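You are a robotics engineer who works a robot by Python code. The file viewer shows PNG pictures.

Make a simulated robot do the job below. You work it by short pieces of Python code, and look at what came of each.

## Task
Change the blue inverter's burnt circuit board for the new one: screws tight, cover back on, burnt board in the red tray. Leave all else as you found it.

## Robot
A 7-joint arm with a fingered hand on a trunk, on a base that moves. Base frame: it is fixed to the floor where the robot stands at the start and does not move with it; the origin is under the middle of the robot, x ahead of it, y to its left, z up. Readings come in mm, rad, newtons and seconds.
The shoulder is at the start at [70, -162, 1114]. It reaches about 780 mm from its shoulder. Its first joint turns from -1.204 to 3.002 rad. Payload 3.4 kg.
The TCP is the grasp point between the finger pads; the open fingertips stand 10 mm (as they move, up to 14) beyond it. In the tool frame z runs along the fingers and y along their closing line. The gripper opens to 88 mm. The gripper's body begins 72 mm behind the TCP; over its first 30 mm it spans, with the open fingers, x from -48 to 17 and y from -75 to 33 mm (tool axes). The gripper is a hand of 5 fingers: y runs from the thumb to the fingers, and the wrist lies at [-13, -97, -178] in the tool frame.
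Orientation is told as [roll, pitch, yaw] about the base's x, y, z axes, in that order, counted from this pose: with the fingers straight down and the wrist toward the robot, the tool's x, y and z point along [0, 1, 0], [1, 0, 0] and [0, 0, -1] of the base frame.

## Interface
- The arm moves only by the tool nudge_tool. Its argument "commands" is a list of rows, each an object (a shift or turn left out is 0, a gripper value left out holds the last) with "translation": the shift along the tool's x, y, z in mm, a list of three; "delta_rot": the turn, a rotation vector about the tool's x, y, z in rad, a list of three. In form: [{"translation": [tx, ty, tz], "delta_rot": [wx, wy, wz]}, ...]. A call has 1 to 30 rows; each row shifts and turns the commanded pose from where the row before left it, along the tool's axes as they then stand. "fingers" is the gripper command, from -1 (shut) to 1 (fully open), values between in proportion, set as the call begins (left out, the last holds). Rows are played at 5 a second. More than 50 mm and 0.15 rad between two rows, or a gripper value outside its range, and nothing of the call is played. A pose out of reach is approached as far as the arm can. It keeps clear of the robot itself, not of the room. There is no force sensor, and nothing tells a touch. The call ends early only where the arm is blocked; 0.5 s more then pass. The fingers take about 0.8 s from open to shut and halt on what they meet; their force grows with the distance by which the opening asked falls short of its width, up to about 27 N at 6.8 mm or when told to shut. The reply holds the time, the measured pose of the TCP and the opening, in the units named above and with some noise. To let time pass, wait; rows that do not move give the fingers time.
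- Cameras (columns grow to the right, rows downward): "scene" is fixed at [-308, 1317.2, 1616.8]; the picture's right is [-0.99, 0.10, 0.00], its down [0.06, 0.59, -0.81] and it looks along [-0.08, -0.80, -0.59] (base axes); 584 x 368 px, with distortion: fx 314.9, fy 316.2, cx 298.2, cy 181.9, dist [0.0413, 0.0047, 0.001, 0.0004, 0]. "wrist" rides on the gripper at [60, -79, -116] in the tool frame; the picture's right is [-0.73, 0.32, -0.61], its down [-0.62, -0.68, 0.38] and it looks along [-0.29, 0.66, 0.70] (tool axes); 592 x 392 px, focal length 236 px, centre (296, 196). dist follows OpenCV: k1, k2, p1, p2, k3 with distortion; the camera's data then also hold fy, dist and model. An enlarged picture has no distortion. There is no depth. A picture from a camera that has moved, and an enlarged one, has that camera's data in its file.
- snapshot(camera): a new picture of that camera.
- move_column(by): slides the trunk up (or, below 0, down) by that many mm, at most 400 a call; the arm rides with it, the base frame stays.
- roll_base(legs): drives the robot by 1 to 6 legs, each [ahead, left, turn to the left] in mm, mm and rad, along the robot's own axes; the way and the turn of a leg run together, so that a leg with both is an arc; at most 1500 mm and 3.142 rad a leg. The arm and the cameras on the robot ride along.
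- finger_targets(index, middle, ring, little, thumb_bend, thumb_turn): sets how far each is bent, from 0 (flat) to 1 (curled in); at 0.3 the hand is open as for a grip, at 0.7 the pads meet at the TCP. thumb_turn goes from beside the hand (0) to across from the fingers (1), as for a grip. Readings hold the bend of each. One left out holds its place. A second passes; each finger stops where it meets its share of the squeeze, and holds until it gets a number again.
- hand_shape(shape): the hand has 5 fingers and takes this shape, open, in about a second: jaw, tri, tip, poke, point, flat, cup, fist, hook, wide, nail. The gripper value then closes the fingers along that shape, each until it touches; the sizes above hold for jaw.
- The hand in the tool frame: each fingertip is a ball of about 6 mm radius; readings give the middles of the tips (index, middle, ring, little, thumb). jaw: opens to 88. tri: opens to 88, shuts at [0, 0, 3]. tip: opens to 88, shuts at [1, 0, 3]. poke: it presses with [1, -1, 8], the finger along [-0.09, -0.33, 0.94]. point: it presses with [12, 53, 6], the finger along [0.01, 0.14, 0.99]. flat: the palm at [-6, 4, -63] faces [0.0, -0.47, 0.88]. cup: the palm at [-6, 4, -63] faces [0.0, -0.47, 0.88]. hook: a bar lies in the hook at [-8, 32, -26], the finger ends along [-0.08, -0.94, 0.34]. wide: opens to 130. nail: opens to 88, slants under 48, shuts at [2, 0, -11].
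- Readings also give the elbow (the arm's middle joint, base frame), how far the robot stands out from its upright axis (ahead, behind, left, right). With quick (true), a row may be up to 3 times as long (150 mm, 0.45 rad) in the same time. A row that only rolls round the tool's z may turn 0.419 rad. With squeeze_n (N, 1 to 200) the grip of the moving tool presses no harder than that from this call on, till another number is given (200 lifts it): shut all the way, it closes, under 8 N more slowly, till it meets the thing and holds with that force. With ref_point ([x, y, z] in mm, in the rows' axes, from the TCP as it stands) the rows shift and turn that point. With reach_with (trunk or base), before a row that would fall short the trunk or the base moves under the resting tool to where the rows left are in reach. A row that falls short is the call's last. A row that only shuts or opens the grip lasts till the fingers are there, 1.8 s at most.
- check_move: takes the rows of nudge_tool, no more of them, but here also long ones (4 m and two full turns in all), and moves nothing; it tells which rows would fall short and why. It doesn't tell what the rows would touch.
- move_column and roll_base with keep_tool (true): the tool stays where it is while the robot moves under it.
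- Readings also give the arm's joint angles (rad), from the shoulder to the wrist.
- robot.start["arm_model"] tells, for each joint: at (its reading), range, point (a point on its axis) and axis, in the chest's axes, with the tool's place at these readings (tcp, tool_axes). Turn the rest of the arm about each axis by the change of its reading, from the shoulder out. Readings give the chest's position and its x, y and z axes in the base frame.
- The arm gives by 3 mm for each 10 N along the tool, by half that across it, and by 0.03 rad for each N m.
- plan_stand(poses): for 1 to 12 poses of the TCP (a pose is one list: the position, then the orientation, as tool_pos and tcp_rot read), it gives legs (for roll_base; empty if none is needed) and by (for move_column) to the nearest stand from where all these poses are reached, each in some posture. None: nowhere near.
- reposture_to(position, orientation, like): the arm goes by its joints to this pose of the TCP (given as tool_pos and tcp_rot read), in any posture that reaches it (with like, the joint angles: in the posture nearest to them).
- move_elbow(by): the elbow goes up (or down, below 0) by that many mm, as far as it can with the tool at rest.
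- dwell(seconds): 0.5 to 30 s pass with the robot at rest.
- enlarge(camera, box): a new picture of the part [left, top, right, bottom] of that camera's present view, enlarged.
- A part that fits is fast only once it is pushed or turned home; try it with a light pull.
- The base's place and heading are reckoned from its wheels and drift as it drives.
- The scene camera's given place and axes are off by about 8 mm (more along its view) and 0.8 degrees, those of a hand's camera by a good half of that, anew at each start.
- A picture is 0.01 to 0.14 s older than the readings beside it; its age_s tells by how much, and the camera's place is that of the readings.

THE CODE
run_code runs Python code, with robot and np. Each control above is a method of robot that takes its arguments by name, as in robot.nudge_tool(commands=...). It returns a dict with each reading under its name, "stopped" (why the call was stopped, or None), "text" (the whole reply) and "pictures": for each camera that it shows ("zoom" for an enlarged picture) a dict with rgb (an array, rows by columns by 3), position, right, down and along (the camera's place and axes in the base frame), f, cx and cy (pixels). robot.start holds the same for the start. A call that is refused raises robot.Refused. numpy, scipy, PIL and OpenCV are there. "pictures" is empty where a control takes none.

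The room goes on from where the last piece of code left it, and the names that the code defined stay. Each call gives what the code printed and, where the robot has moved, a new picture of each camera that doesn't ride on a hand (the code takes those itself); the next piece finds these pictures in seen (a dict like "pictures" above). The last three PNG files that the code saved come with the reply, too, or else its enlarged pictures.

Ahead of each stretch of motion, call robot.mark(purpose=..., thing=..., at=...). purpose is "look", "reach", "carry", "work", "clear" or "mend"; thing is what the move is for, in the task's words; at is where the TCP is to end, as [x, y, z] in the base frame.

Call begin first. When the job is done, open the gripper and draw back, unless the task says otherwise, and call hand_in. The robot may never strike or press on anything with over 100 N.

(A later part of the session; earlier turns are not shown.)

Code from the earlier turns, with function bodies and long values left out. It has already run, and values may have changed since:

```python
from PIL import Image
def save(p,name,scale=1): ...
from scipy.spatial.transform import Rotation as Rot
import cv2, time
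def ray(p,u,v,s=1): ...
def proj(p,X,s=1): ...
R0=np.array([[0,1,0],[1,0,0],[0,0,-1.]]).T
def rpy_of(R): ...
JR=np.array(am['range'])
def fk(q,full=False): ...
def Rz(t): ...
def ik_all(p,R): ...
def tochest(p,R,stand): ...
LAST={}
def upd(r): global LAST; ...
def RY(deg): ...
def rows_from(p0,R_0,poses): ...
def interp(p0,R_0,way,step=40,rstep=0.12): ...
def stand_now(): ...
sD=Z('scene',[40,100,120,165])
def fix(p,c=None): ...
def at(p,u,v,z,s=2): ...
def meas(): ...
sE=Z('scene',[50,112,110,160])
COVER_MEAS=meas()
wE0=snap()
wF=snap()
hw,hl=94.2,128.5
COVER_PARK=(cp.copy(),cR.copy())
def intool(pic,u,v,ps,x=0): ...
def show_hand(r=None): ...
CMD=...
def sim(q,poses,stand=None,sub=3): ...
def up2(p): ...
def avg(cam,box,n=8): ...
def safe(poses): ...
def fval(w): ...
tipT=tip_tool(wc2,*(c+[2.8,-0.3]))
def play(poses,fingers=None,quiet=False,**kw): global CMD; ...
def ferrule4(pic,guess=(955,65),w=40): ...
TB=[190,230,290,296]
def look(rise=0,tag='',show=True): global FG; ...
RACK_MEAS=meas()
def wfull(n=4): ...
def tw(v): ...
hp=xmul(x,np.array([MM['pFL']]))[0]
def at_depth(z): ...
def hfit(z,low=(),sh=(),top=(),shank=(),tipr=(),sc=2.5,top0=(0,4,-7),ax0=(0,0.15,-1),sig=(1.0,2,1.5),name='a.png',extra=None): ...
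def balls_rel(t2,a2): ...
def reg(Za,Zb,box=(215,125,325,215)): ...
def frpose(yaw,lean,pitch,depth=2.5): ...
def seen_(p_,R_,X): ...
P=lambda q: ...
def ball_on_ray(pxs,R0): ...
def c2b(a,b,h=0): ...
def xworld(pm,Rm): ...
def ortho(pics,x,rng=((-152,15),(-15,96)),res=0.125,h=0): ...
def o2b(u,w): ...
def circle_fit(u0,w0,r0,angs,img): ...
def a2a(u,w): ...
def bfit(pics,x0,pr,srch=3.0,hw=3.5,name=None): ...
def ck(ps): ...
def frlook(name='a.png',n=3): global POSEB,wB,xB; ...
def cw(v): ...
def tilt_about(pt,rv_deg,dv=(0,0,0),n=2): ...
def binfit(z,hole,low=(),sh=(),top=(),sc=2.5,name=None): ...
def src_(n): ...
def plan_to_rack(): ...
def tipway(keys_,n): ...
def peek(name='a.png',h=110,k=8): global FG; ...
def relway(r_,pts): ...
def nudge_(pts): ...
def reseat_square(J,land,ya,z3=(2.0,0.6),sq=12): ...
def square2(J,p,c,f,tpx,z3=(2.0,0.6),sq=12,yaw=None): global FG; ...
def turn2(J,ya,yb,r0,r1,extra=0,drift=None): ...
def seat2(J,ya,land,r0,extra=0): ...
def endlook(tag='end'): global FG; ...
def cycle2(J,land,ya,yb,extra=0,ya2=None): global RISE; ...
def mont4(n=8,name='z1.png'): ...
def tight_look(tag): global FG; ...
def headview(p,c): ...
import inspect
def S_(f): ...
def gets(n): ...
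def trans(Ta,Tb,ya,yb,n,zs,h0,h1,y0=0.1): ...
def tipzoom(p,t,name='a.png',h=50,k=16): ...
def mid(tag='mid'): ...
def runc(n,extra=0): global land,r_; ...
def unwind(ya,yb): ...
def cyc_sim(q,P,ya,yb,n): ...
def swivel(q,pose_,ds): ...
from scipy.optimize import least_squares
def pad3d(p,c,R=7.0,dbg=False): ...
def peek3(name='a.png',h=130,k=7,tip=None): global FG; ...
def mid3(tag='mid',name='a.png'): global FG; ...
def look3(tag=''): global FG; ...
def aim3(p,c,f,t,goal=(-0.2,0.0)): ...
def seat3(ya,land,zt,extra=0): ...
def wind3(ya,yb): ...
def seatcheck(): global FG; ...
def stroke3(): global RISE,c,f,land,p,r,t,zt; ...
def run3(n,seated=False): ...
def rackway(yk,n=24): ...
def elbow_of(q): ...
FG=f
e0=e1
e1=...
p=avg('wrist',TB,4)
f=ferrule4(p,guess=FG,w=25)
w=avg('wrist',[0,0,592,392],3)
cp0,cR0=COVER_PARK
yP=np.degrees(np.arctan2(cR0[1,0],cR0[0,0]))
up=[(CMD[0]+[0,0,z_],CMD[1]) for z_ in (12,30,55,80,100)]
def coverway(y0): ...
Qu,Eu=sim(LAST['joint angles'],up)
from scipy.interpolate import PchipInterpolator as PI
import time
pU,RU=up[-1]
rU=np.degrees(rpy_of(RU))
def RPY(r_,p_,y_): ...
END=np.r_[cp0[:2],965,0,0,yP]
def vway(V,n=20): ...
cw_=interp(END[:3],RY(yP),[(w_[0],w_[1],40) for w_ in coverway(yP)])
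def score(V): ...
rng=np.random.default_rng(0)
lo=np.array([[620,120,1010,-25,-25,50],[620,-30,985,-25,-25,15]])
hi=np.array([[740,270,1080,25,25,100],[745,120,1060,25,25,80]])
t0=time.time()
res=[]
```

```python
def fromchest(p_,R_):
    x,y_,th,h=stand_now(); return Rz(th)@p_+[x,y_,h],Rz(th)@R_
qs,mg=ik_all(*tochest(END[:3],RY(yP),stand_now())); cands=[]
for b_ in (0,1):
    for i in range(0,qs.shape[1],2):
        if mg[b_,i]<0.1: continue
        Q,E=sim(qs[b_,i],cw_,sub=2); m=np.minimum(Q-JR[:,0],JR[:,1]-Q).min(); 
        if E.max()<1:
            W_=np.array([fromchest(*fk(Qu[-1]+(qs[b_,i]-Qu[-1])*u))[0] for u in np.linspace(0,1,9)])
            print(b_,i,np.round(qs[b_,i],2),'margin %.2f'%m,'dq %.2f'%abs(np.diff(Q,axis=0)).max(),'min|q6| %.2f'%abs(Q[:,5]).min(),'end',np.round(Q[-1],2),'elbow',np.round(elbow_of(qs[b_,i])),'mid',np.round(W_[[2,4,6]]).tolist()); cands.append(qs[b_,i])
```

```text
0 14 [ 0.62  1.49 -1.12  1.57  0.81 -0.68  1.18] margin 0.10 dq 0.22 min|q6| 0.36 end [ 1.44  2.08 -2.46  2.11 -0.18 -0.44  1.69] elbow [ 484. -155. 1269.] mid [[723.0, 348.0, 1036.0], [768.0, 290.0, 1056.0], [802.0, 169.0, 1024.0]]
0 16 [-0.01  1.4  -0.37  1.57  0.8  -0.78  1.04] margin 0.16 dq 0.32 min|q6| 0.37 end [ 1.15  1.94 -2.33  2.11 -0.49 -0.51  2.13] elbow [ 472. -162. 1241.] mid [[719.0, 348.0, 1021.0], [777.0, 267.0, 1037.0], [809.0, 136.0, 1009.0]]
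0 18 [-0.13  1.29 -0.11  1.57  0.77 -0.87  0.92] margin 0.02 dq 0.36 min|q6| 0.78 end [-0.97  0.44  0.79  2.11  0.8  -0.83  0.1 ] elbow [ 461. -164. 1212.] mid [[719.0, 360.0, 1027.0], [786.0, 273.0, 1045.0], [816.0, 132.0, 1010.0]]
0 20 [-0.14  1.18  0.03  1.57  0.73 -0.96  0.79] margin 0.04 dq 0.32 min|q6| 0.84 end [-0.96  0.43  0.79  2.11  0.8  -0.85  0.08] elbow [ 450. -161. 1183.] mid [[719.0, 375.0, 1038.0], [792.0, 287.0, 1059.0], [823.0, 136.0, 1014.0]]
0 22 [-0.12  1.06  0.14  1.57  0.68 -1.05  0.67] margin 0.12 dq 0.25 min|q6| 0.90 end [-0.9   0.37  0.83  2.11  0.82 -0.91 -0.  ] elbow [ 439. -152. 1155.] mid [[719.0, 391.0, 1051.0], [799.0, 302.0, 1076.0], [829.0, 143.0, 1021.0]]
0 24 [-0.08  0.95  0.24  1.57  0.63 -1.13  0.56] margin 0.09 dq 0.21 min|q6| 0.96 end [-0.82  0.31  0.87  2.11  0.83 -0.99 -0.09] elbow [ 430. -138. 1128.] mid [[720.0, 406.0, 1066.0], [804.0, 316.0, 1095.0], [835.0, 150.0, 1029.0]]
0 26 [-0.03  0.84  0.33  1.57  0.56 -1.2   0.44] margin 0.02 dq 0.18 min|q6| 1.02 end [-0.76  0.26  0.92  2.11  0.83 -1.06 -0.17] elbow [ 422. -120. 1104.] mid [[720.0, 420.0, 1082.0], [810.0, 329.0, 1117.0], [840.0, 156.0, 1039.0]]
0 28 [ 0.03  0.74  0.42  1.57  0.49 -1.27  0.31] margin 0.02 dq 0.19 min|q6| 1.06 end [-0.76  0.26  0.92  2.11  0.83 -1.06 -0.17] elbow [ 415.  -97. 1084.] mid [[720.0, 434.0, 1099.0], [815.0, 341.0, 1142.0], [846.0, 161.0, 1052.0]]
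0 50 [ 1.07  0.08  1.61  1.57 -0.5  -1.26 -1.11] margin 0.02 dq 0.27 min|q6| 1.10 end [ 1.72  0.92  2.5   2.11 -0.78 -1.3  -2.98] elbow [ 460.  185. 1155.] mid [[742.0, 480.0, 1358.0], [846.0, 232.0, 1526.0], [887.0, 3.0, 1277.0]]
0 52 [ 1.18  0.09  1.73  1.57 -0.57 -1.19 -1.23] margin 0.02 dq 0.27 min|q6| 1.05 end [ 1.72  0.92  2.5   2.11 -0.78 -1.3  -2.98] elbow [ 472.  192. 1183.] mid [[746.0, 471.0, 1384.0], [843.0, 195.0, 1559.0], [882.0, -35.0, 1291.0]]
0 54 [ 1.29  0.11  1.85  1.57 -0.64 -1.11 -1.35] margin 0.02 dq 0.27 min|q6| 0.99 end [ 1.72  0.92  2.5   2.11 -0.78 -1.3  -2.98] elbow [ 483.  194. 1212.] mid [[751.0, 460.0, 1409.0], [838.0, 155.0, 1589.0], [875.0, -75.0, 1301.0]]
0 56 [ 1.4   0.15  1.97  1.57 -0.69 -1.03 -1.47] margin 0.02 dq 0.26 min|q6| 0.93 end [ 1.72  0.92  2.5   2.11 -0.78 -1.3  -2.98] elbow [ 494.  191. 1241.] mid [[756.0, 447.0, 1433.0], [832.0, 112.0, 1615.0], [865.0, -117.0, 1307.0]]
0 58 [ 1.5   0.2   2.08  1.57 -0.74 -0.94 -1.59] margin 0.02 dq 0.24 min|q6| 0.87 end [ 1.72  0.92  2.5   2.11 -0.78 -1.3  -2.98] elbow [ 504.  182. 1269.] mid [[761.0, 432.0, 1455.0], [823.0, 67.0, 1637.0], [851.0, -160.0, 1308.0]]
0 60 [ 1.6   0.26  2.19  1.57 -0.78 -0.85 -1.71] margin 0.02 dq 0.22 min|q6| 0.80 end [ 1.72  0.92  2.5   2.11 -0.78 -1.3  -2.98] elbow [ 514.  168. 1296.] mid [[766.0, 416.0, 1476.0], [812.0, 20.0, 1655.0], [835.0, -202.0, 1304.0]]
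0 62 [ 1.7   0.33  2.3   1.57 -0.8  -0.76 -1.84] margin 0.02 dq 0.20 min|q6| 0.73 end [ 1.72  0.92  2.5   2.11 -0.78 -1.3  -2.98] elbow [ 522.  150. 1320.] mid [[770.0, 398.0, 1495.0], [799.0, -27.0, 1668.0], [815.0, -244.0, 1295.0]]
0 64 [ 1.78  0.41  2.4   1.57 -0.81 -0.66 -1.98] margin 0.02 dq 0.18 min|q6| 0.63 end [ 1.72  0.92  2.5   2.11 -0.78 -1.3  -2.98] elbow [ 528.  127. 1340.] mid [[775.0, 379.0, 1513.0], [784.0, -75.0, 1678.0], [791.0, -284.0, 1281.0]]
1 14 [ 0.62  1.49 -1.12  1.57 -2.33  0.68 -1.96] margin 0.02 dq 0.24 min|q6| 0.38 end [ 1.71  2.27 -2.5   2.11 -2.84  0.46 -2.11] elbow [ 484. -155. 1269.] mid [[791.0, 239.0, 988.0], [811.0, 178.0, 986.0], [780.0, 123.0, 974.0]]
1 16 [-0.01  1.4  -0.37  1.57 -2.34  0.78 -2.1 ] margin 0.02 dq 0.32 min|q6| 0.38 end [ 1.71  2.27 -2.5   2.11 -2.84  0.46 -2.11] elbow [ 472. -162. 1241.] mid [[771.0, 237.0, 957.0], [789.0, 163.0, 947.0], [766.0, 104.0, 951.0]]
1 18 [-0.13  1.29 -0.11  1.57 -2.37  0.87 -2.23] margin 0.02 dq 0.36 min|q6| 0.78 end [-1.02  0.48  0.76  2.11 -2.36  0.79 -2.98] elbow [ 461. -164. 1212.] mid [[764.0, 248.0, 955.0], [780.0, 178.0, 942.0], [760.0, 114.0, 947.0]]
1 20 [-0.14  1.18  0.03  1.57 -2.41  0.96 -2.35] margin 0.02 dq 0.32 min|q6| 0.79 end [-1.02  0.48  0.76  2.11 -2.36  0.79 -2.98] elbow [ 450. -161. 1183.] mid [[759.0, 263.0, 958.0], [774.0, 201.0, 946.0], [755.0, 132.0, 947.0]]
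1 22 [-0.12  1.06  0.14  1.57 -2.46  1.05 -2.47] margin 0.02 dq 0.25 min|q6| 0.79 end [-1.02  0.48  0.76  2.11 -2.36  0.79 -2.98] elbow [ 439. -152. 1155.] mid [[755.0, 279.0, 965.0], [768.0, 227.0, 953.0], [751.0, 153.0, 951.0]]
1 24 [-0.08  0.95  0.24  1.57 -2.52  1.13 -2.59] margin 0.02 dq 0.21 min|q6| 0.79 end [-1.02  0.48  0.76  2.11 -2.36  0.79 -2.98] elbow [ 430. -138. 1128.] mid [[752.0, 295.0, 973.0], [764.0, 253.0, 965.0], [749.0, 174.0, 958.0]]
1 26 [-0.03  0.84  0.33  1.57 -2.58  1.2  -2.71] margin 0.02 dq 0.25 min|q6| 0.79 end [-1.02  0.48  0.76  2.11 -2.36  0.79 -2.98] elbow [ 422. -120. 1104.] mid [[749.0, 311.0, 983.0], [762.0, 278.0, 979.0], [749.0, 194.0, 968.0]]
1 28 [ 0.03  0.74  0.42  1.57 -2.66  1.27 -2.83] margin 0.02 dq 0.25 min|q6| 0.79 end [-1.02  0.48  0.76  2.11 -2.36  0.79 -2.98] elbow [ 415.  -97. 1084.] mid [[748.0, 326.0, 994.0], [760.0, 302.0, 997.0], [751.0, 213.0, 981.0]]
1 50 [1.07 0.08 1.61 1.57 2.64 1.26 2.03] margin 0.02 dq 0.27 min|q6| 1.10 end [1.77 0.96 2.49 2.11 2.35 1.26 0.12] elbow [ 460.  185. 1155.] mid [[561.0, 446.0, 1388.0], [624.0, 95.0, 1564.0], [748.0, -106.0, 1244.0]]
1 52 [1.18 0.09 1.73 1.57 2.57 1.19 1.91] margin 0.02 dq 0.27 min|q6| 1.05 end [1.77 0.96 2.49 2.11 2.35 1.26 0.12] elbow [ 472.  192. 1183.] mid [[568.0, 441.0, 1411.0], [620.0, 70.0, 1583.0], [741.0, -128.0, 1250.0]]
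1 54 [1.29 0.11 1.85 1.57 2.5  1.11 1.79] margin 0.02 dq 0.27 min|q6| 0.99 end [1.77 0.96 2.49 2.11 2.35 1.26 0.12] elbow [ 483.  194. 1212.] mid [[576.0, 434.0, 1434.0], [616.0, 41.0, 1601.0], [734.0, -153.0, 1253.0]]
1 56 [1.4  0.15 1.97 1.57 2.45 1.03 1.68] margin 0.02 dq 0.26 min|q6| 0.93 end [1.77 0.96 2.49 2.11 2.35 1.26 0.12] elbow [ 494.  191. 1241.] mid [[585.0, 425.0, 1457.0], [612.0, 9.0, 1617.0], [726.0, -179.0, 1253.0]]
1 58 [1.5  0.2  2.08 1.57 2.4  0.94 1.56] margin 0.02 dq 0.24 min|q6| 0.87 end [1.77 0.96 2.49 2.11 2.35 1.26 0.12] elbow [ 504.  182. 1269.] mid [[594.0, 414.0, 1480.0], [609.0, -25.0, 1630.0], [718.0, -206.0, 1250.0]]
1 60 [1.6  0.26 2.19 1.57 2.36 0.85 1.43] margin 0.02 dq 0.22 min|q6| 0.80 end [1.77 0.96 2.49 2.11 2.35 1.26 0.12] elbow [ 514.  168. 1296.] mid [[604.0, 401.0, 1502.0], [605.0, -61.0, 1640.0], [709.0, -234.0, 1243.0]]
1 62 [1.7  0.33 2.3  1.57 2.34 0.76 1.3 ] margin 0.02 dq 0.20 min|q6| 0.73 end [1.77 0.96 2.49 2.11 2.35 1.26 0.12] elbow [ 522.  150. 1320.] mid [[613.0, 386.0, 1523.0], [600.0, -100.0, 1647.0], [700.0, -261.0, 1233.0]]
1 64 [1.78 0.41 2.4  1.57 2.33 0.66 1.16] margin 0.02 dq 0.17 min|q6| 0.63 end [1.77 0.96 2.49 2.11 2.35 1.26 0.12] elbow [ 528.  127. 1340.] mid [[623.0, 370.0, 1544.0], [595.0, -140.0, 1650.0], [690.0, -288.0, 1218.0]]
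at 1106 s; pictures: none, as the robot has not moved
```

```python
def score(V):
    a=vway(V); Q,E=sim(Qu[-1],a,sub=2); dq=abs(np.diff(np.vstack([Qu[-1],Q]),axis=0)).max()
    mg=np.minimum(Q-JR[:,0],JR[:,1]-Q); L=sum(np.linalg.norm(b[0]-a_[0]) for a_,b in zip([up[-1]]+a,a)); rot=[Rot.from_matrix(a_[1].T@b[1]).magnitude() for a_,b in zip([up[-1]]+a,a)]
    q=Q[-1]; bad=0 if (q[5]<0 and q[4]>0.3) else 500
    return E.max()+bad+max(0,dq-0.2)*500+abs(q[0]-0.45)*20+max(0,0.1-mg[2:].min())*300+(L-330)*0.15+sum(rot)*15+max(0,max(rot)-0.145)*2000,(E.max(),dq,max(rot),mg[2:].min(),L,sum(rot),q)
V=res[3][2].copy(); best=score(V); t0=time.time(); sg=np.array([15,15,10,4,4,5.])
lo=np.array([[600,120,1020,-30,-30,50],[620,-30,1000,-30,-30,15]]); hi=np.array([[740,270,1080,30,30,110],[745,120,1060,30,30,80]])
while time.time()-t0<50:
    V2=np.clip(V+sg*rng.standard_normal((2,6))*(rng.random((2,6))<0.4)*rng.choice([0.3,1]),lo,hi); s2=score(V2)
    if s2[0]<best[0]: V,best=V2,s2
print(round(best[0],1),np.round(best[1][:6],2),np.round(best[1][6],2),np.round(V).tolist())
a=vway(V); Q,E=sim(Qu[-1],a); print(np.round(np.c_[Q,[x[0] for x in a]],2)); print(ck(up+a))
print(robot.check_move(commands=rows_from(*CMD,up+a+[(np.array(w_[0],float),w_[1]) for w_ in coverway(yP)]))['text'].split('\n')[0][:250])
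```

```text
41.3 [  0.02   0.19   0.14   0.46 414.34   1.9 ] [ 0.46  1.48 -0.94  1.57  0.81 -0.69  1.16] [[680.0, 150.0, 1020.0, -2.0, -13.0, 84.0], [669.0, 46.0, 1039.0, 14.0, -14.0, 41.0]]
[[   1.16    0.92   -1.23    1.16   -1.67    0.86    2.83  724.39  309.06 1021.32]
 [   1.08    1.05   -1.19    1.29   -1.56    0.79    2.7   714.3   277.58 1020.76]
 [   0.99    1.16   -1.14    1.38   -1.42    0.73    2.54  705.    247.81 1020.39]
 [   0.89    1.25   -1.1     1.44   -1.26    0.67    2.38  696.73  219.96 1020.17]
 [   0.8     1.33   -1.05    1.48   -1.09    0.63    2.22  689.72  194.27 1020.05]
 [   0.71    1.4    -1.02    1.5    -0.93    0.61    2.06  684.23  170.95 1020.01]
 [   0.64    1.46   -1.      1.51   -0.8     0.6     1.94  680.49  150.24 1020.  ]
 [   0.6     1.51   -1.      1.52   -0.68    0.59    1.86  677.78  130.71 1021.03]
 [   0.55    1.57   -1.02    1.54   -0.55    0.55    1.83  675.29  111.34 1023.7 ]
 [   0.53    1.64   -1.06    1.58   -0.4     0.5     1.8   673.08   92.96 1027.35]
 [   0.53    1.7    -1.13    1.62   -0.24    0.43    1.77  671.23   76.38 1031.33]
 [   0.58    1.75   -1.22    1.67   -0.07    0.36    1.73  669.82   62.42 1034.98]
 [   0.65    1.79   -1.33    1.72    0.06    0.27    1.69  668.92   51.9  1037.65]
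 [   0.75    1.82   -1.42    1.79    0.16    0.16    1.66  668.61   45.65 1038.68]
 [   0.81    1.83   -1.47    1.83    0.2     0.04    1.66  671.52   41.98 1035.89]
 [   0.76    1.81   -1.43    1.85    0.23   -0.08    1.69  679.62   38.73 1028.1 ]
 [   0.6     1.77   -1.29    1.83    0.33   -0.2     1.66  691.89   36.01 1016.23]
 [   0.45    1.71   -1.11    1.78    0.53   -0.34    1.51  707.35   33.93 1001.15]
 [   0.42    1.61   -1.      1.7     0.72   -0.5     1.32  725.     32.6   983.78]
 [   0.47    1.48   -0.95    1.57    0.81   -0.69    1.16  743.85   32.13  965.  ]]
every row is in reach
every row is in reach
at 1106 s; pictures: scene
```

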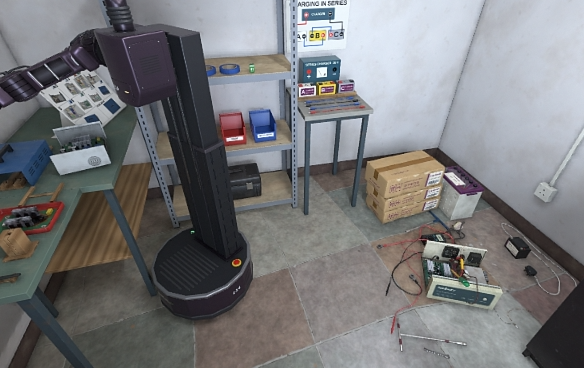

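```python
robot.mark(purpose='clear',thing='green screwdriver',at=[float(x) for x in up[-1][0]])
p0=(CMD[0].copy(),CMD[1].copy()); safe([p0,p0]+up)
play([p0,p0],fingers=fval(56),squeeze_n=200); show_hand()
play(up); print(meas()[0],LAST['joint angles'])
w=avg('wrist',[0,0,592,392],3); save(w,'a.png',2)
save(wE0,'b.png',2); save(wF,'c.png',2)
```

```text
t 1107.7 errz 7.2 bend [0.45, 0.45, 0.45, 0.44, 0.45, 0.99] tips [[4.4, 34.0, 2.9], [-8.8, 34.2, 3.6], [-23.8, 34.9, -0.6], [-36.0, 36.6, -11.1], [0.4, -34.5, 2.0]] w 54.9
 t 1109.1 errz 7.2[ 730.1  343.  1029.3] [1.251, 0.771, -1.265, 1.019, -1.778, 0.935, 2.969]
at 1109 s; pictures: scene, a.png, b.png, c.png
```

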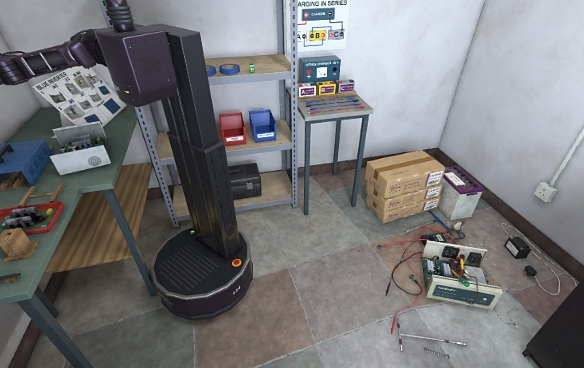

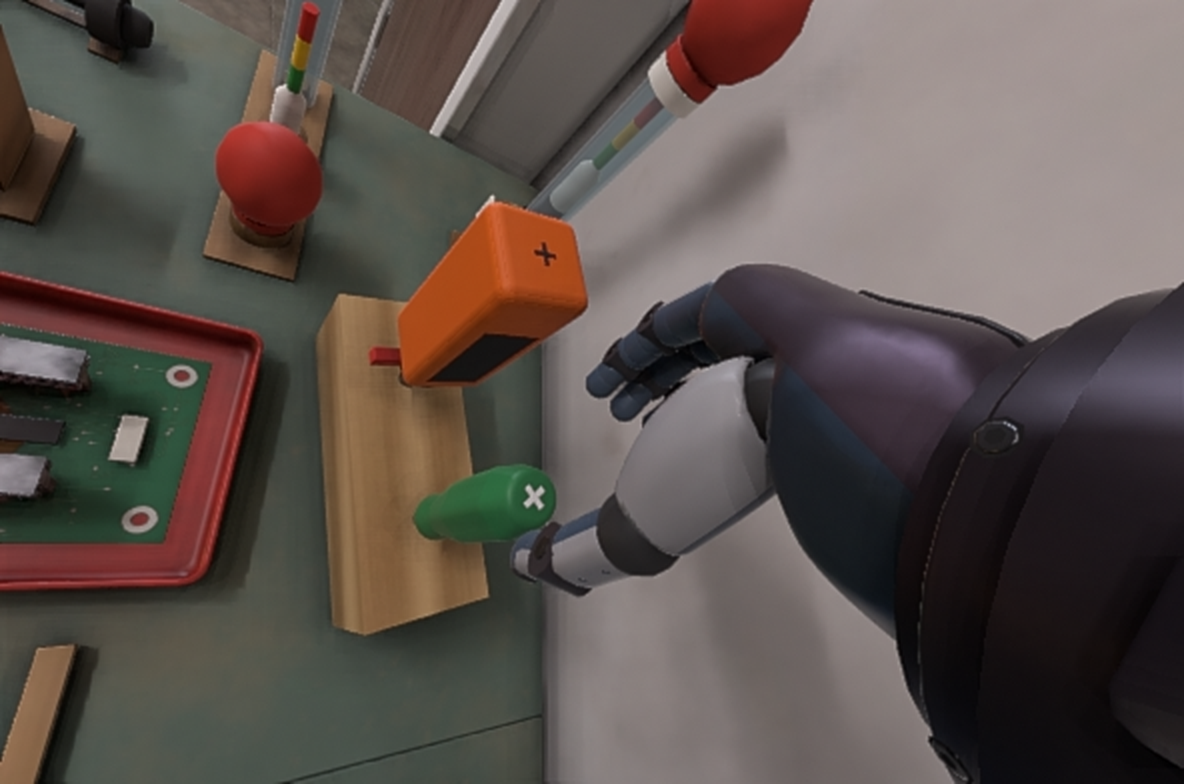

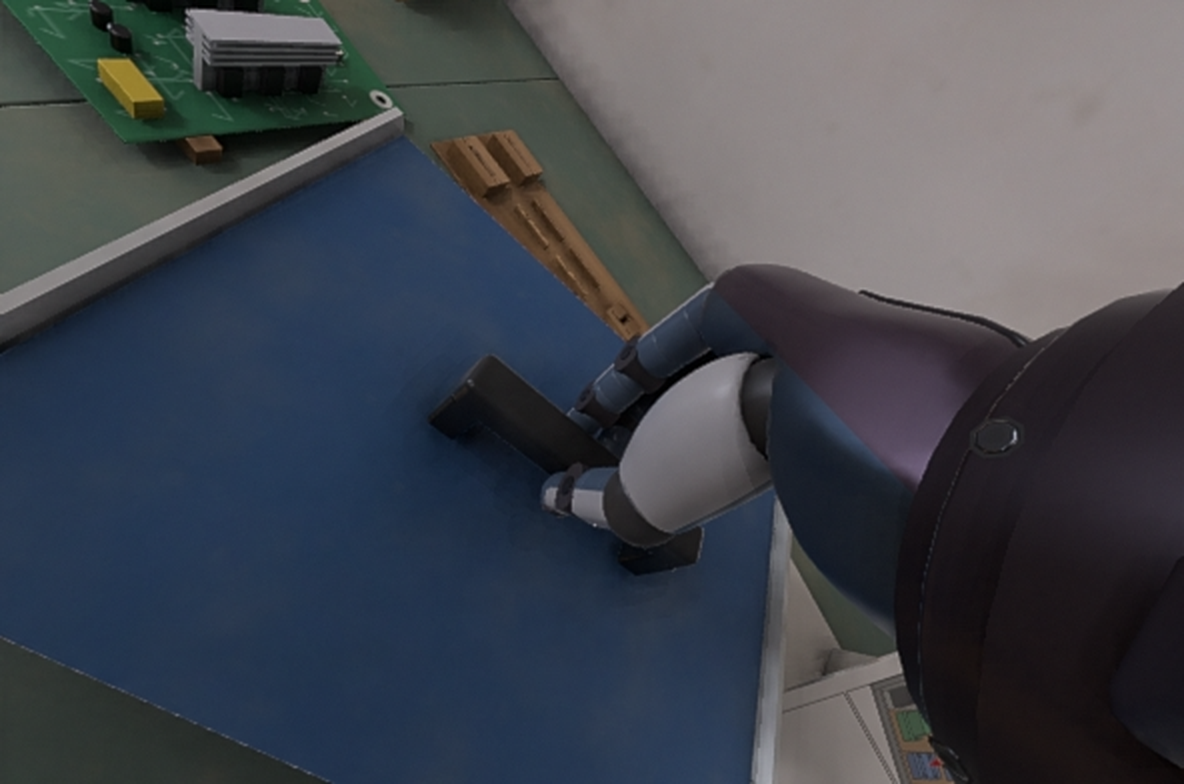

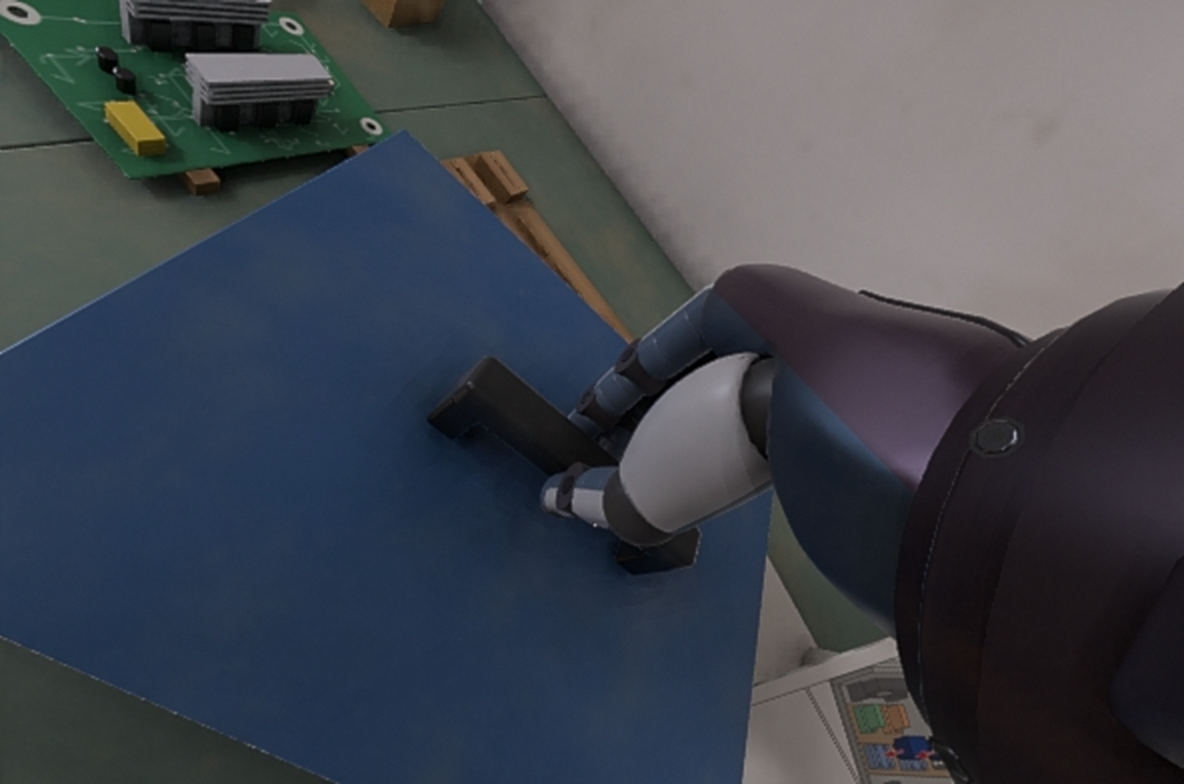

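```python
robot.mark(purpose='reach',thing='cover',at=[float(cp0[0]),float(cp0[1]),900.0])
Q,E=sim(LAST['joint angles'],a); print(np.round(Q[-1],2),E.max()); assert Q[-1][5]<0 and E.max()<1
safe(a); play(a,fingers=fval(46)); print(meas()[0]-CMD[0],np.degrees(Rot.from_matrix(meas()[1]@CMD[1].T).as_rotvec()),LAST['joint angles'],LAST['chest position']); show_hand()
wK=wfull(4); save(wK,'a.png',2)
```

```text
[ 0.47  1.48 -0.95  1.57  0.81 -0.69  1.16] 0.0028421375754117645
 t 1113.8 errz 3.9[-2.25 -1.23  3.9 ] [ 0.33 -0.58  0.79] [0.312, 1.497, -0.773, 1.595, 0.817, -0.698, 1.138] [69.4, 89.2, 1298.7]
 bend [0.49, 0.49, 0.49, 0.49, 0.5, 1.0] tips [[6.3, 29.0, 2.8], [-8.7, 29.0, 2.6], [-23.4, 28.8, 0.4], [-36.5, 31.0, -11.0], [-0.1, -29.6, 2.4]] w 45.5
at 1114 s; pictures: scene, a.png
```

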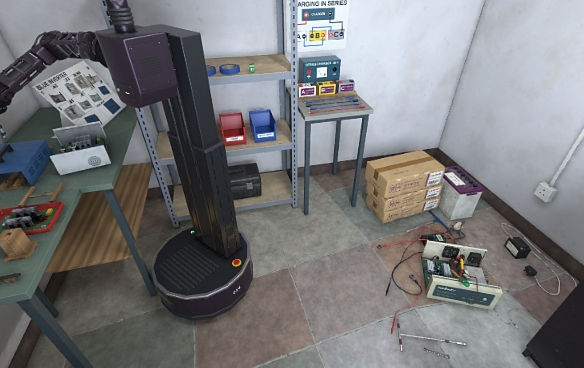

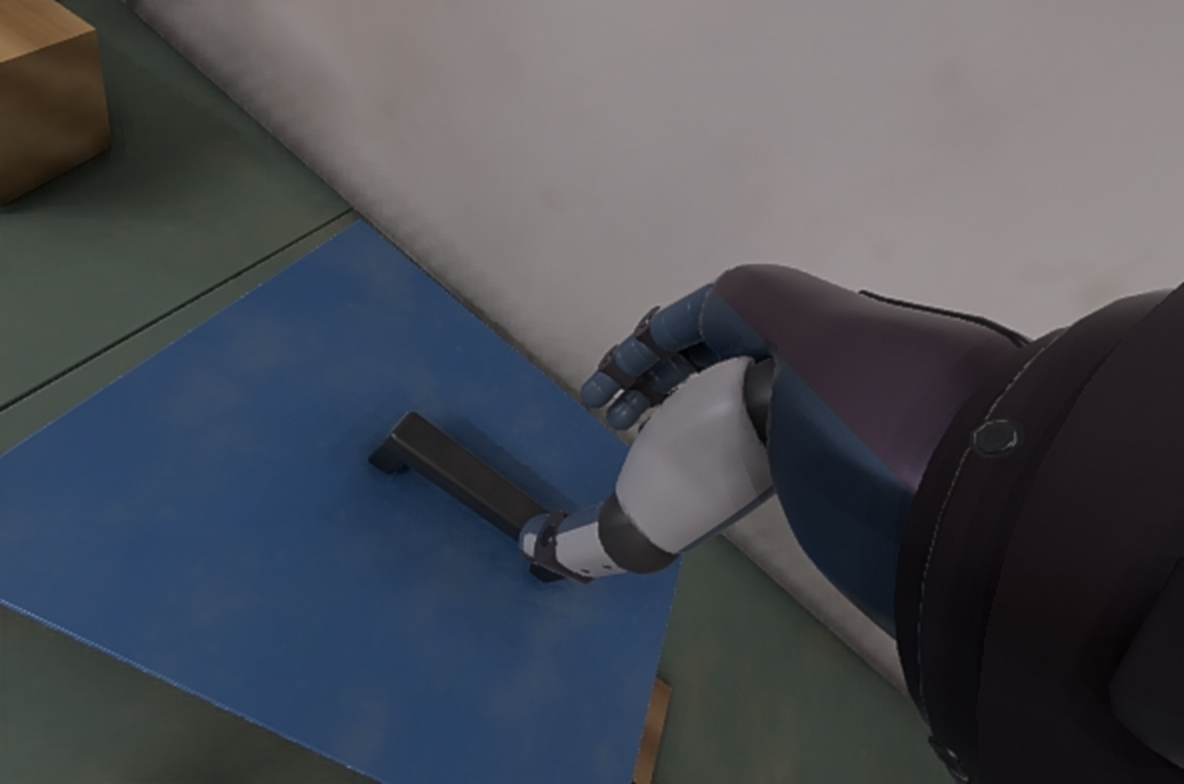

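```python
def blueness(p):
    a=cv2.GaussianBlur(up2(p),(0,0),0.7); return (a[...,2]-a[...,0])/(a.sum(2)+10),a
EDG=[((hw,hl,0),(-hw,hl,0)),((-hw,hl,0),(-hw,-hl,0)),((-hw,-hl,0),(hw,-hl,0)),((hw,-hl,0),(hw,hl,0))]
def cover_edges(p,cp,cR,w=14,N=60):
    f_=fix(p); bl,a=blueness(p); H,W=bl.shape; out=[]
    for k,(A,B) in enumerate(EDG):
        A=np.array(A,float);B=np.array(B,float)
        for u in (np.arange(N)+0.5)/N:
            X=cp+cR@(A+(B-A)*u); 
            if (X-np.array(f_['position']))@np.array(f_['along'])<20: continue
            q=np.array(proj(f_,X,2)); t_=np.array(proj(f_,X+cR@(B-A)*0.002,2))-q; n_=np.array([-t_[1],t_[0]])/np.linalg.norm(t_)
            if n_@(np.array(proj(f_,X+0.01*(X-cp),2))-q)<0: n_=-n_
            s=np.arange(-w,w+.01,0.25); P_=(q+s[:,None]*n_).astype(np.float32)
            if P_.min()<2 or P_[:,0].max()>W-3 or P_[:,1].max()>H-3: continue
            v=cv2.remap(bl,P_[None,:,0],P_[None,:,1],cv2.INTER_LINEAR)[0]; vi,vo=v[:8].mean(),v[-8:].mean()
            if vi<0.25 or vo>0.1: continue
            ch=cv2.remap(a,P_[None,:,0],P_[None,:,1],cv2.INTER_LINEAR)[0]; d=ch[:,2]-ch[:,0]; m=(d[:8].mean()+d[-8:].mean())/2; j=np.argmax(d<m)
            if j<2: continue
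            out.append((k,q+n_*(s[j-1]+0.25*(d[j-1]-m)/(d[j-1]-d[j]))))
    return out
def coverfit(pics,cp,cR,ws=(30,12,8),flat=False,verbose=True):
    for w in ws:
        O=[]
        for p in pics:
            f_=fix(p)
            for k,q in cover_edges(p,cp,cR,w=w*max(1,p['f']/236/1.5)): o,d=ray(f_,*q,2); O.append((k,o,d))
        K=np.array([x[0] for x in O]); o=np.array([x[1] for x in O]); D=np.array([x[2] for x in O]); EA=np.array([e[0] for e in EDG],float)[K]; EB=np.array([e[1] for e in EDG],float)[K]
        def un(x):
            if flat: return cp+x[:3],Rz(x[5])@cR
            return cp+x[:3],Rot.from_rotvec(x[3:]).as_matrix()@cR
        def res(x):
            c_,R_=un(x); A=c_+EA@R_.T-o; B=c_+EB@R_.T-o; n=np.cross(A,B); n/=np.linalg.norm(n,axis=1)[:,None]; return np.r_[(n*D).sum(1)*472,1e-3*x]
        s=least_squares(res,np.zeros(6),loss='cauchy',f_scale=0.4 if w<15 else 2,x_scale=[1,1,1,.01,.01,.01]); cp,cR=un(s.x)
    e=Rot.from_matrix(cR).as_euler('ZYX',degrees=True)
    if verbose: print('cover',cp.round(2),'yaw %.2f pitch %.2f roll %.2f'%tuple(e),'n',np.bincount(K,minlength=4),'res',[round(float(np.median(abs(s.fun[:-6][K==k]))),2) for k in range(4) if (K==k).any()])
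    return cp,cR
def wquad(n=3): return [avg('wrist',b,n) for b in ([0,0,296,196],[0,196,296,392],[180,196,476,392])]
cp,cR=coverfit([wK],cp0,cR0); WQ=wquad(); cp,cR=coverfit(WQ,cp,cR,ws=(10,8)); cpf,cRf=coverfit(WQ,cp,Rz(np.radians(yP)),ws=(10,8),flat=True)
print('home'); hp,hR=coverfit([wE0],np.array([520.7,-82.9,895.3]),Rz(np.radians(22.35)),ws=(12,8,6)); hpf,hRf=coverfit([wE0],hp,Rz(np.radians(22.35)),ws=(8,6),flat=True)
print('lifted 25'); _=coverfit([wF],hp+[0,0,25],hR,ws=(12,8,6))
print('hand',meas()[0],np.degrees(rpy_of(meas()[1])),'old grasp',COVER_MEAS[0],np.degrees(rpy_of(COVER_MEAS[1])))
```

```text
cover [741.03  33.61 882.88] yaw 9.46 pitch -0.46 roll -0.11 n [7 6 0 0] res [0.04, 0.07]
cover [741.12  33.65 882.88] yaw 9.57 pitch -0.11 roll -0.50 n [2 6 0 0] res [0.0, 0.04]
cover [741.2   33.27 882.72] yaw 9.56 pitch 0.00 roll 0.00 n [2 6 0 0] res [0.01, 0.03]
home
Traceback (most recent call last):
  File "code569", line 39, in <module>
    print('home'); hp,hR=coverfit([wE0],np.array([520.7,-82.9,895.3]),Rz(np.radians(22.35)),ws=(12,8,6)); hpf,hRf=coverfit([wE0],hp,Rz(np.radians(22.35)),ws=(8,6),flat=True)
                         ~~~~~~~~^^^^^^^^^^^^^^^^^^^^^^^^^^^^^^^^^^^^^^^^^^^^^^^^^^^^^^^^^^^^^^^^^^^^^^^
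  File "code569", line 27, in coverfit
    K=np.array([x[0] for x in O]); o=np.array([x[1] for x in O]); D=np.array([x[2] for x in O]); EA=np.array([e[0] for e in EDG],float)[K]; EB=np.array([e[1] for e in EDG],float)[K]
                                                                                                    ~~~~~~~~~~~~~~~~~~~~~~~~~~~~~~~~~~~^^^
IndexError: arrays used as indices must be of integer (or boolean) type
at 1114 s; pictures: 4883_zoom.png, 4884_zoom.png, 4885_zoom.png
```

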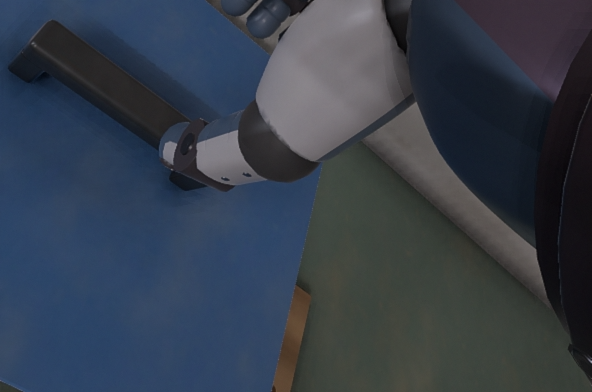

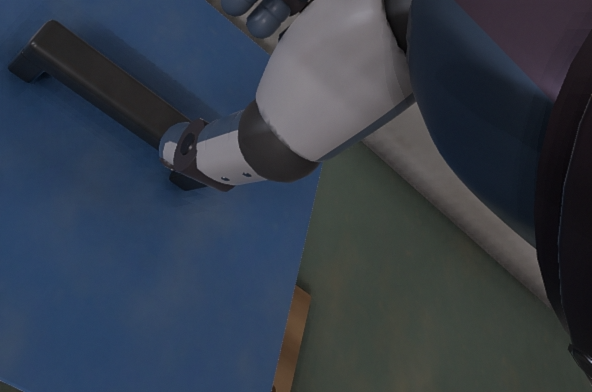

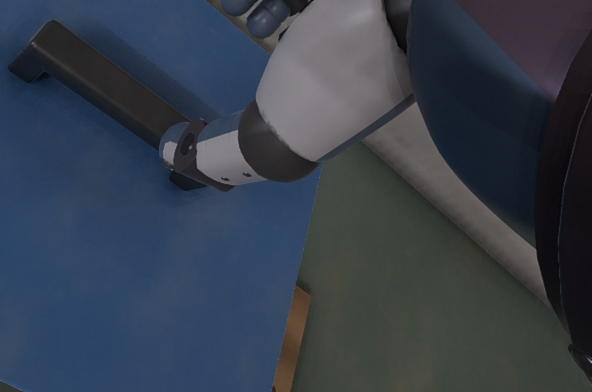

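```python
bl,_=blueness(wK); print(bl[500,200],bl[300,400],bl[650,620],bl[300,150],bl[700,100],bl[300,600]); bl,_=blueness(wE0); print(bl[500,200],bl[200,400],bl[650,700],bl[200,200],bl[750,100])
src=inspect.getsource(cover_edges).replace('vi<0.25 or vo>0.1','vi<0.15 or vo>0.07'); exec(src)
cp,cR=coverfit([wK],cp0,cR0); cp,cR=coverfit(WQ,cp,cR,ws=(10,8)); cpf,cRf=coverfit(WQ,cp,Rz(np.radians(yP)),ws=(10,8),flat=True)
print('home'); hp,hR=coverfit([wE0],np.array([520.7,-82.9,895.3]),Rz(np.radians(22.35)),ws=(12,8,6)); hpf,hRf=coverfit([wE0],hp,Rz(np.radians(22.35)),ws=(8,6),flat=True)
print('lifted 25'); _=coverfit([wF],hp+[0,0,25],hR,ws=(12,8,6))
print('hand',meas()[0],np.degrees(rpy_of(meas()[1])),'old grasp',COVER_MEAS[0],np.degrees(rpy_of(COVER_MEAS[1])))
def drawcover(p,cp,cR,name,gain=1.6):
    im=np.ascontiguousarray(np.clip(up2(p)*gain,0,255).astype(np.uint8))
    for k,q in cover_edges(p,cp,cR,w=6): cv2.circle(im,(int(round(q[0])),int(round(q[1]))),2,(255,255,0),-1)
    Image.fromarray(im).save(name)
drawcover(wE0,hp,hR,'a.png')
```

```text
0.24229047 0.19922416 0.24088667 0.0067837657 0.007508602 -0.0120512275
0.23825476 0.22292064 0.1935862 -0.011679501 0.015281473
cover [741.29  32.92 884.46] yaw 9.62 pitch 0.36 roll 0.05 n [50 25 34 40] res [0.2, 0.17, 0.1, 0.25]
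cover [741.33  32.73 884.39] yaw 9.58 pitch 0.37 roll -0.07 n [49 27 35 43] res [0.19, 0.09, 0.12, 0.21]
cover [741.29  32.63 884.38] yaw 9.59 pitch 0.00 roll 0.00 n [49 27 35 42] res [0.08, 0.2, 0.2, 0.81]
home
cover [522.09 -85.25 896.19] yaw 22.83 pitch 0.13 roll -0.05 n [47 15 41 31] res [0.07, 0.12, 0.1, 0.14]
cover [522.05 -85.33 896.12] yaw 22.81 pitch 0.00 roll 0.00 n [47 15 41 31] res [0.09, 0.13, 0.2, 0.28]
lifted 25
cover [518.37 -88.03 918.5 ] yaw 22.87 pitch -0.81 roll 1.33 n [44  0 42 32] res [0.09, 0.1, 0.16]
hand [741.6  30.9 968.9] [ 0.23 -0.63 10.03] old grasp [520.7 -81.1 922.4] [-0.17 -0.34 22.8 ]
at 1114 s; pictures: a.png
```

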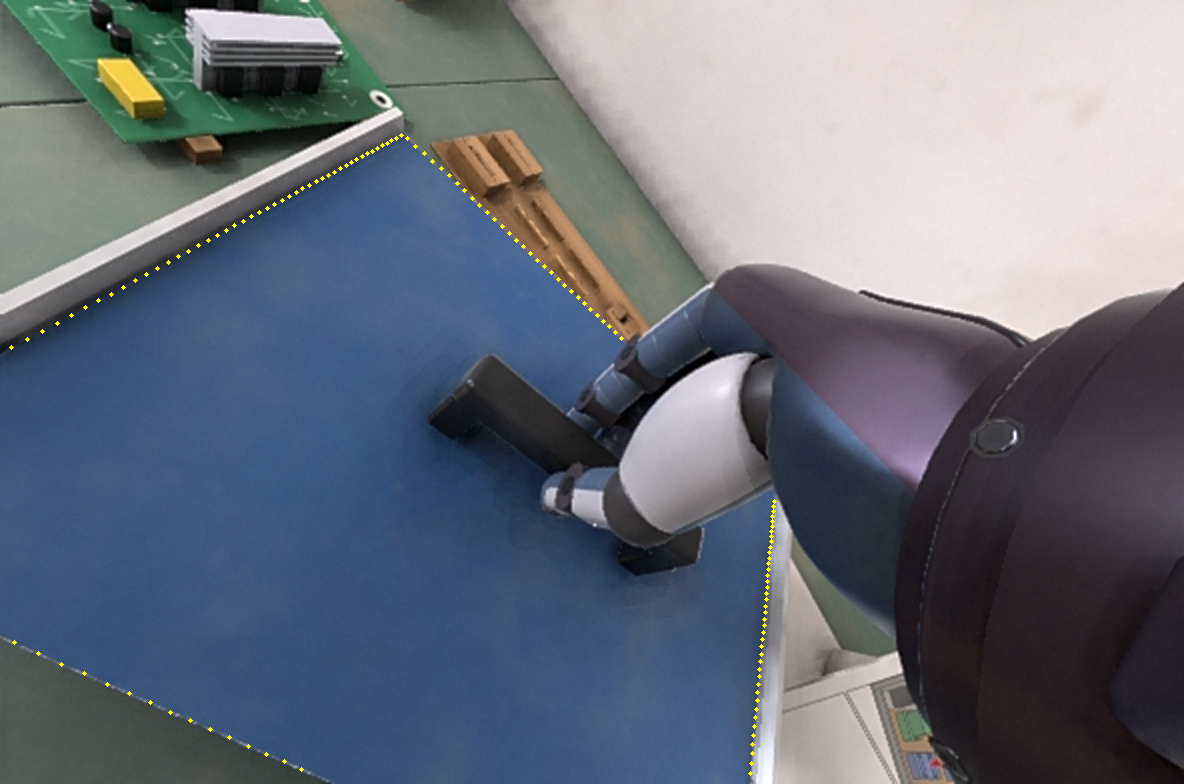

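```python
for nm,q in (('near-left top',(392,433)),('far-left top',(413,411)),('near edge',(515,537)),('far edge',(548,513))):
    print(nm,cR.T@(at(wK,*q,cp[2]+32.3)-cp))
for nm,q in (('foot NL',(368,460)),('foot NR',(546,583))): print(nm,cR.T@(at(wK,*q,cp[2])-cp))
r=upd(robot.hand_shape(shape='tri')); print(r['stopped']); show_hand(); print(meas()[0]-CMD[0])
wK2=wfull(3); save(wK2,'a.png',2); cp,cR=coverfit([wK2],cp,cR,ws=(12,8))
```

```text
near-left top [-5.97 48.99 32.32]
far-left top [ 6.41 48.24 32.4 ]
near edge [-11.49 -13.49  32.21]
far edge [  5.67 -22.13  32.31]
foot NL [-6.5  48.77  0.02]
foot NR [ -6.92 -50.45  -0.11]
None
 bend [0.32, 0.3, 0.93, 0.92, 0.34, 0.98] tips [[7.9, 49.1, 2.0], [-6.0, 49.1, 3.4], [-21.2, -6.4, -43.5], [-30.8, -6.7, -47.2], [0.0, -50.0, 0.8]] w 80.4
[-2.15 -0.73  4.4 ]
cover [741.14  32.86 884.61] yaw 9.58 pitch 0.44 roll 0.09 n [50 25 35 46] res [0.24, 0.13, 0.15, 0.21]
at 1115 s; pictures: scene, a.png
```

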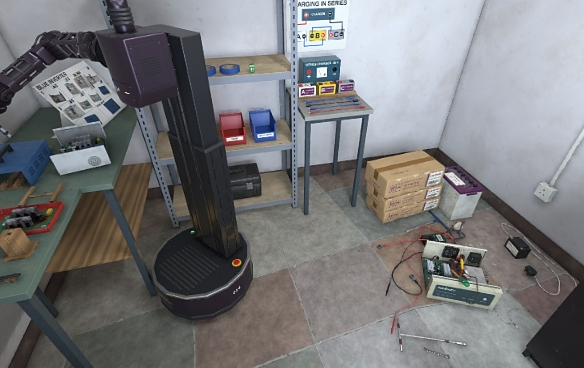

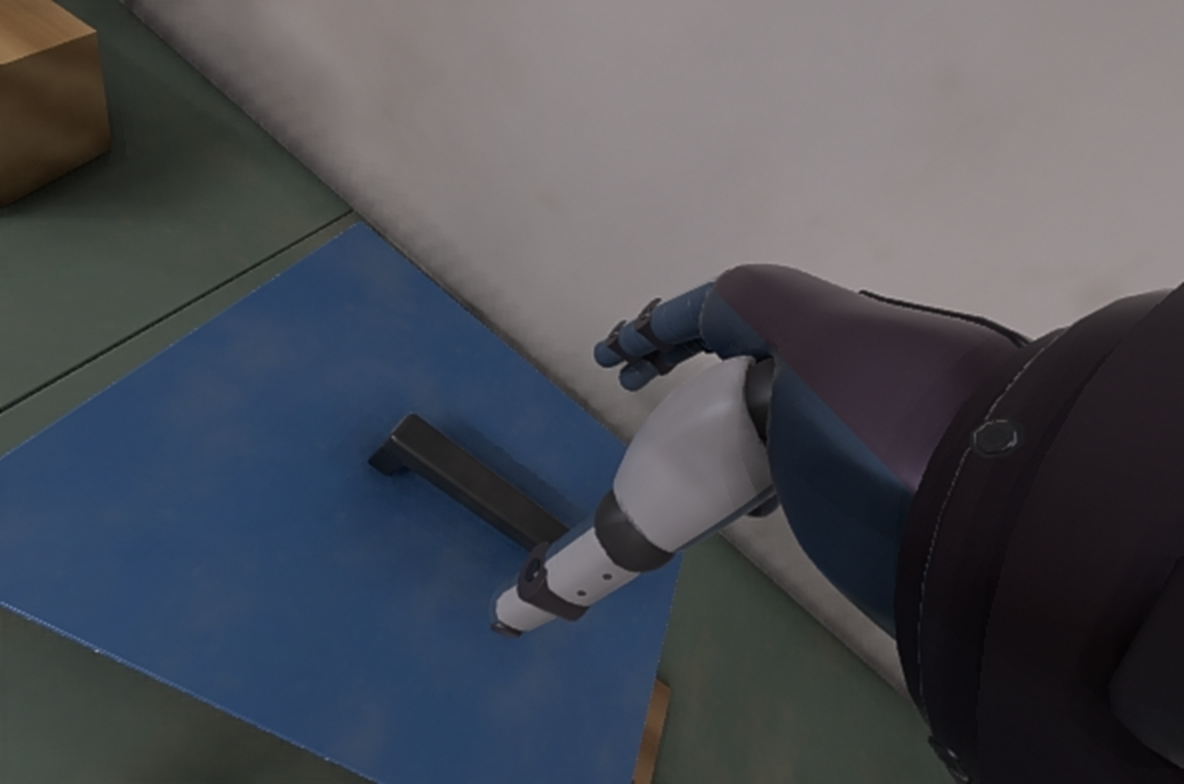

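```python
psD=(np.array([532.9,-91.8,965.7]),RY(22.5))
for n_,uvp,x in [('thumb tip',(553,259),0),('thumb IP',(550,222),6),('index tip',(360,303),5),('index DIP',(333,280),12),('index PIP',(305,233),12),('index MCP',(302,130),8)]: print(n_,intool(sD,*uvp,psD,x))
for n_,uvp,x in [('thumb tip',(565,330),0),('thumb IP',(572,282),6),('thumb MCP',(565,180),0),('index DIP',(433,335),12),('index PIP',(376,279),12),('index MCP',(302,152),8)]: print('shut',n_,intool(sE,*uvp,COVER_MEAS,x))
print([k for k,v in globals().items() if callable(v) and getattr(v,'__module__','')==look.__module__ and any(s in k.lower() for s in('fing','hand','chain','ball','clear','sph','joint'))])
save(sE,'a.png',2); pz=avg('wrist',[290,130,410,280],4); Image.fromarray(np.clip(up2(pz)*2.2,0,255).astype(np.uint8)).save('b.png')
```

```text
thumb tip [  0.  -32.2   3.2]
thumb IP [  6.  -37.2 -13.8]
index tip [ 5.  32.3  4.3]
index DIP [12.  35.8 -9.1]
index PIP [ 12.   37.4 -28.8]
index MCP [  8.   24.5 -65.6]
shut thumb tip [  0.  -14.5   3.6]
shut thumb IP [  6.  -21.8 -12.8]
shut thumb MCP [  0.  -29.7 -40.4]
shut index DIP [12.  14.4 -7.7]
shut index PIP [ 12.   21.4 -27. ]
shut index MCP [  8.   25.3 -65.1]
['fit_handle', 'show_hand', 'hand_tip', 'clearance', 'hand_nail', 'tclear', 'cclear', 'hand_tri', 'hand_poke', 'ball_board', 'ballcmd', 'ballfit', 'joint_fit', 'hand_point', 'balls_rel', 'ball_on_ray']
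at 1117 s; pictures: a.png, b.png
```

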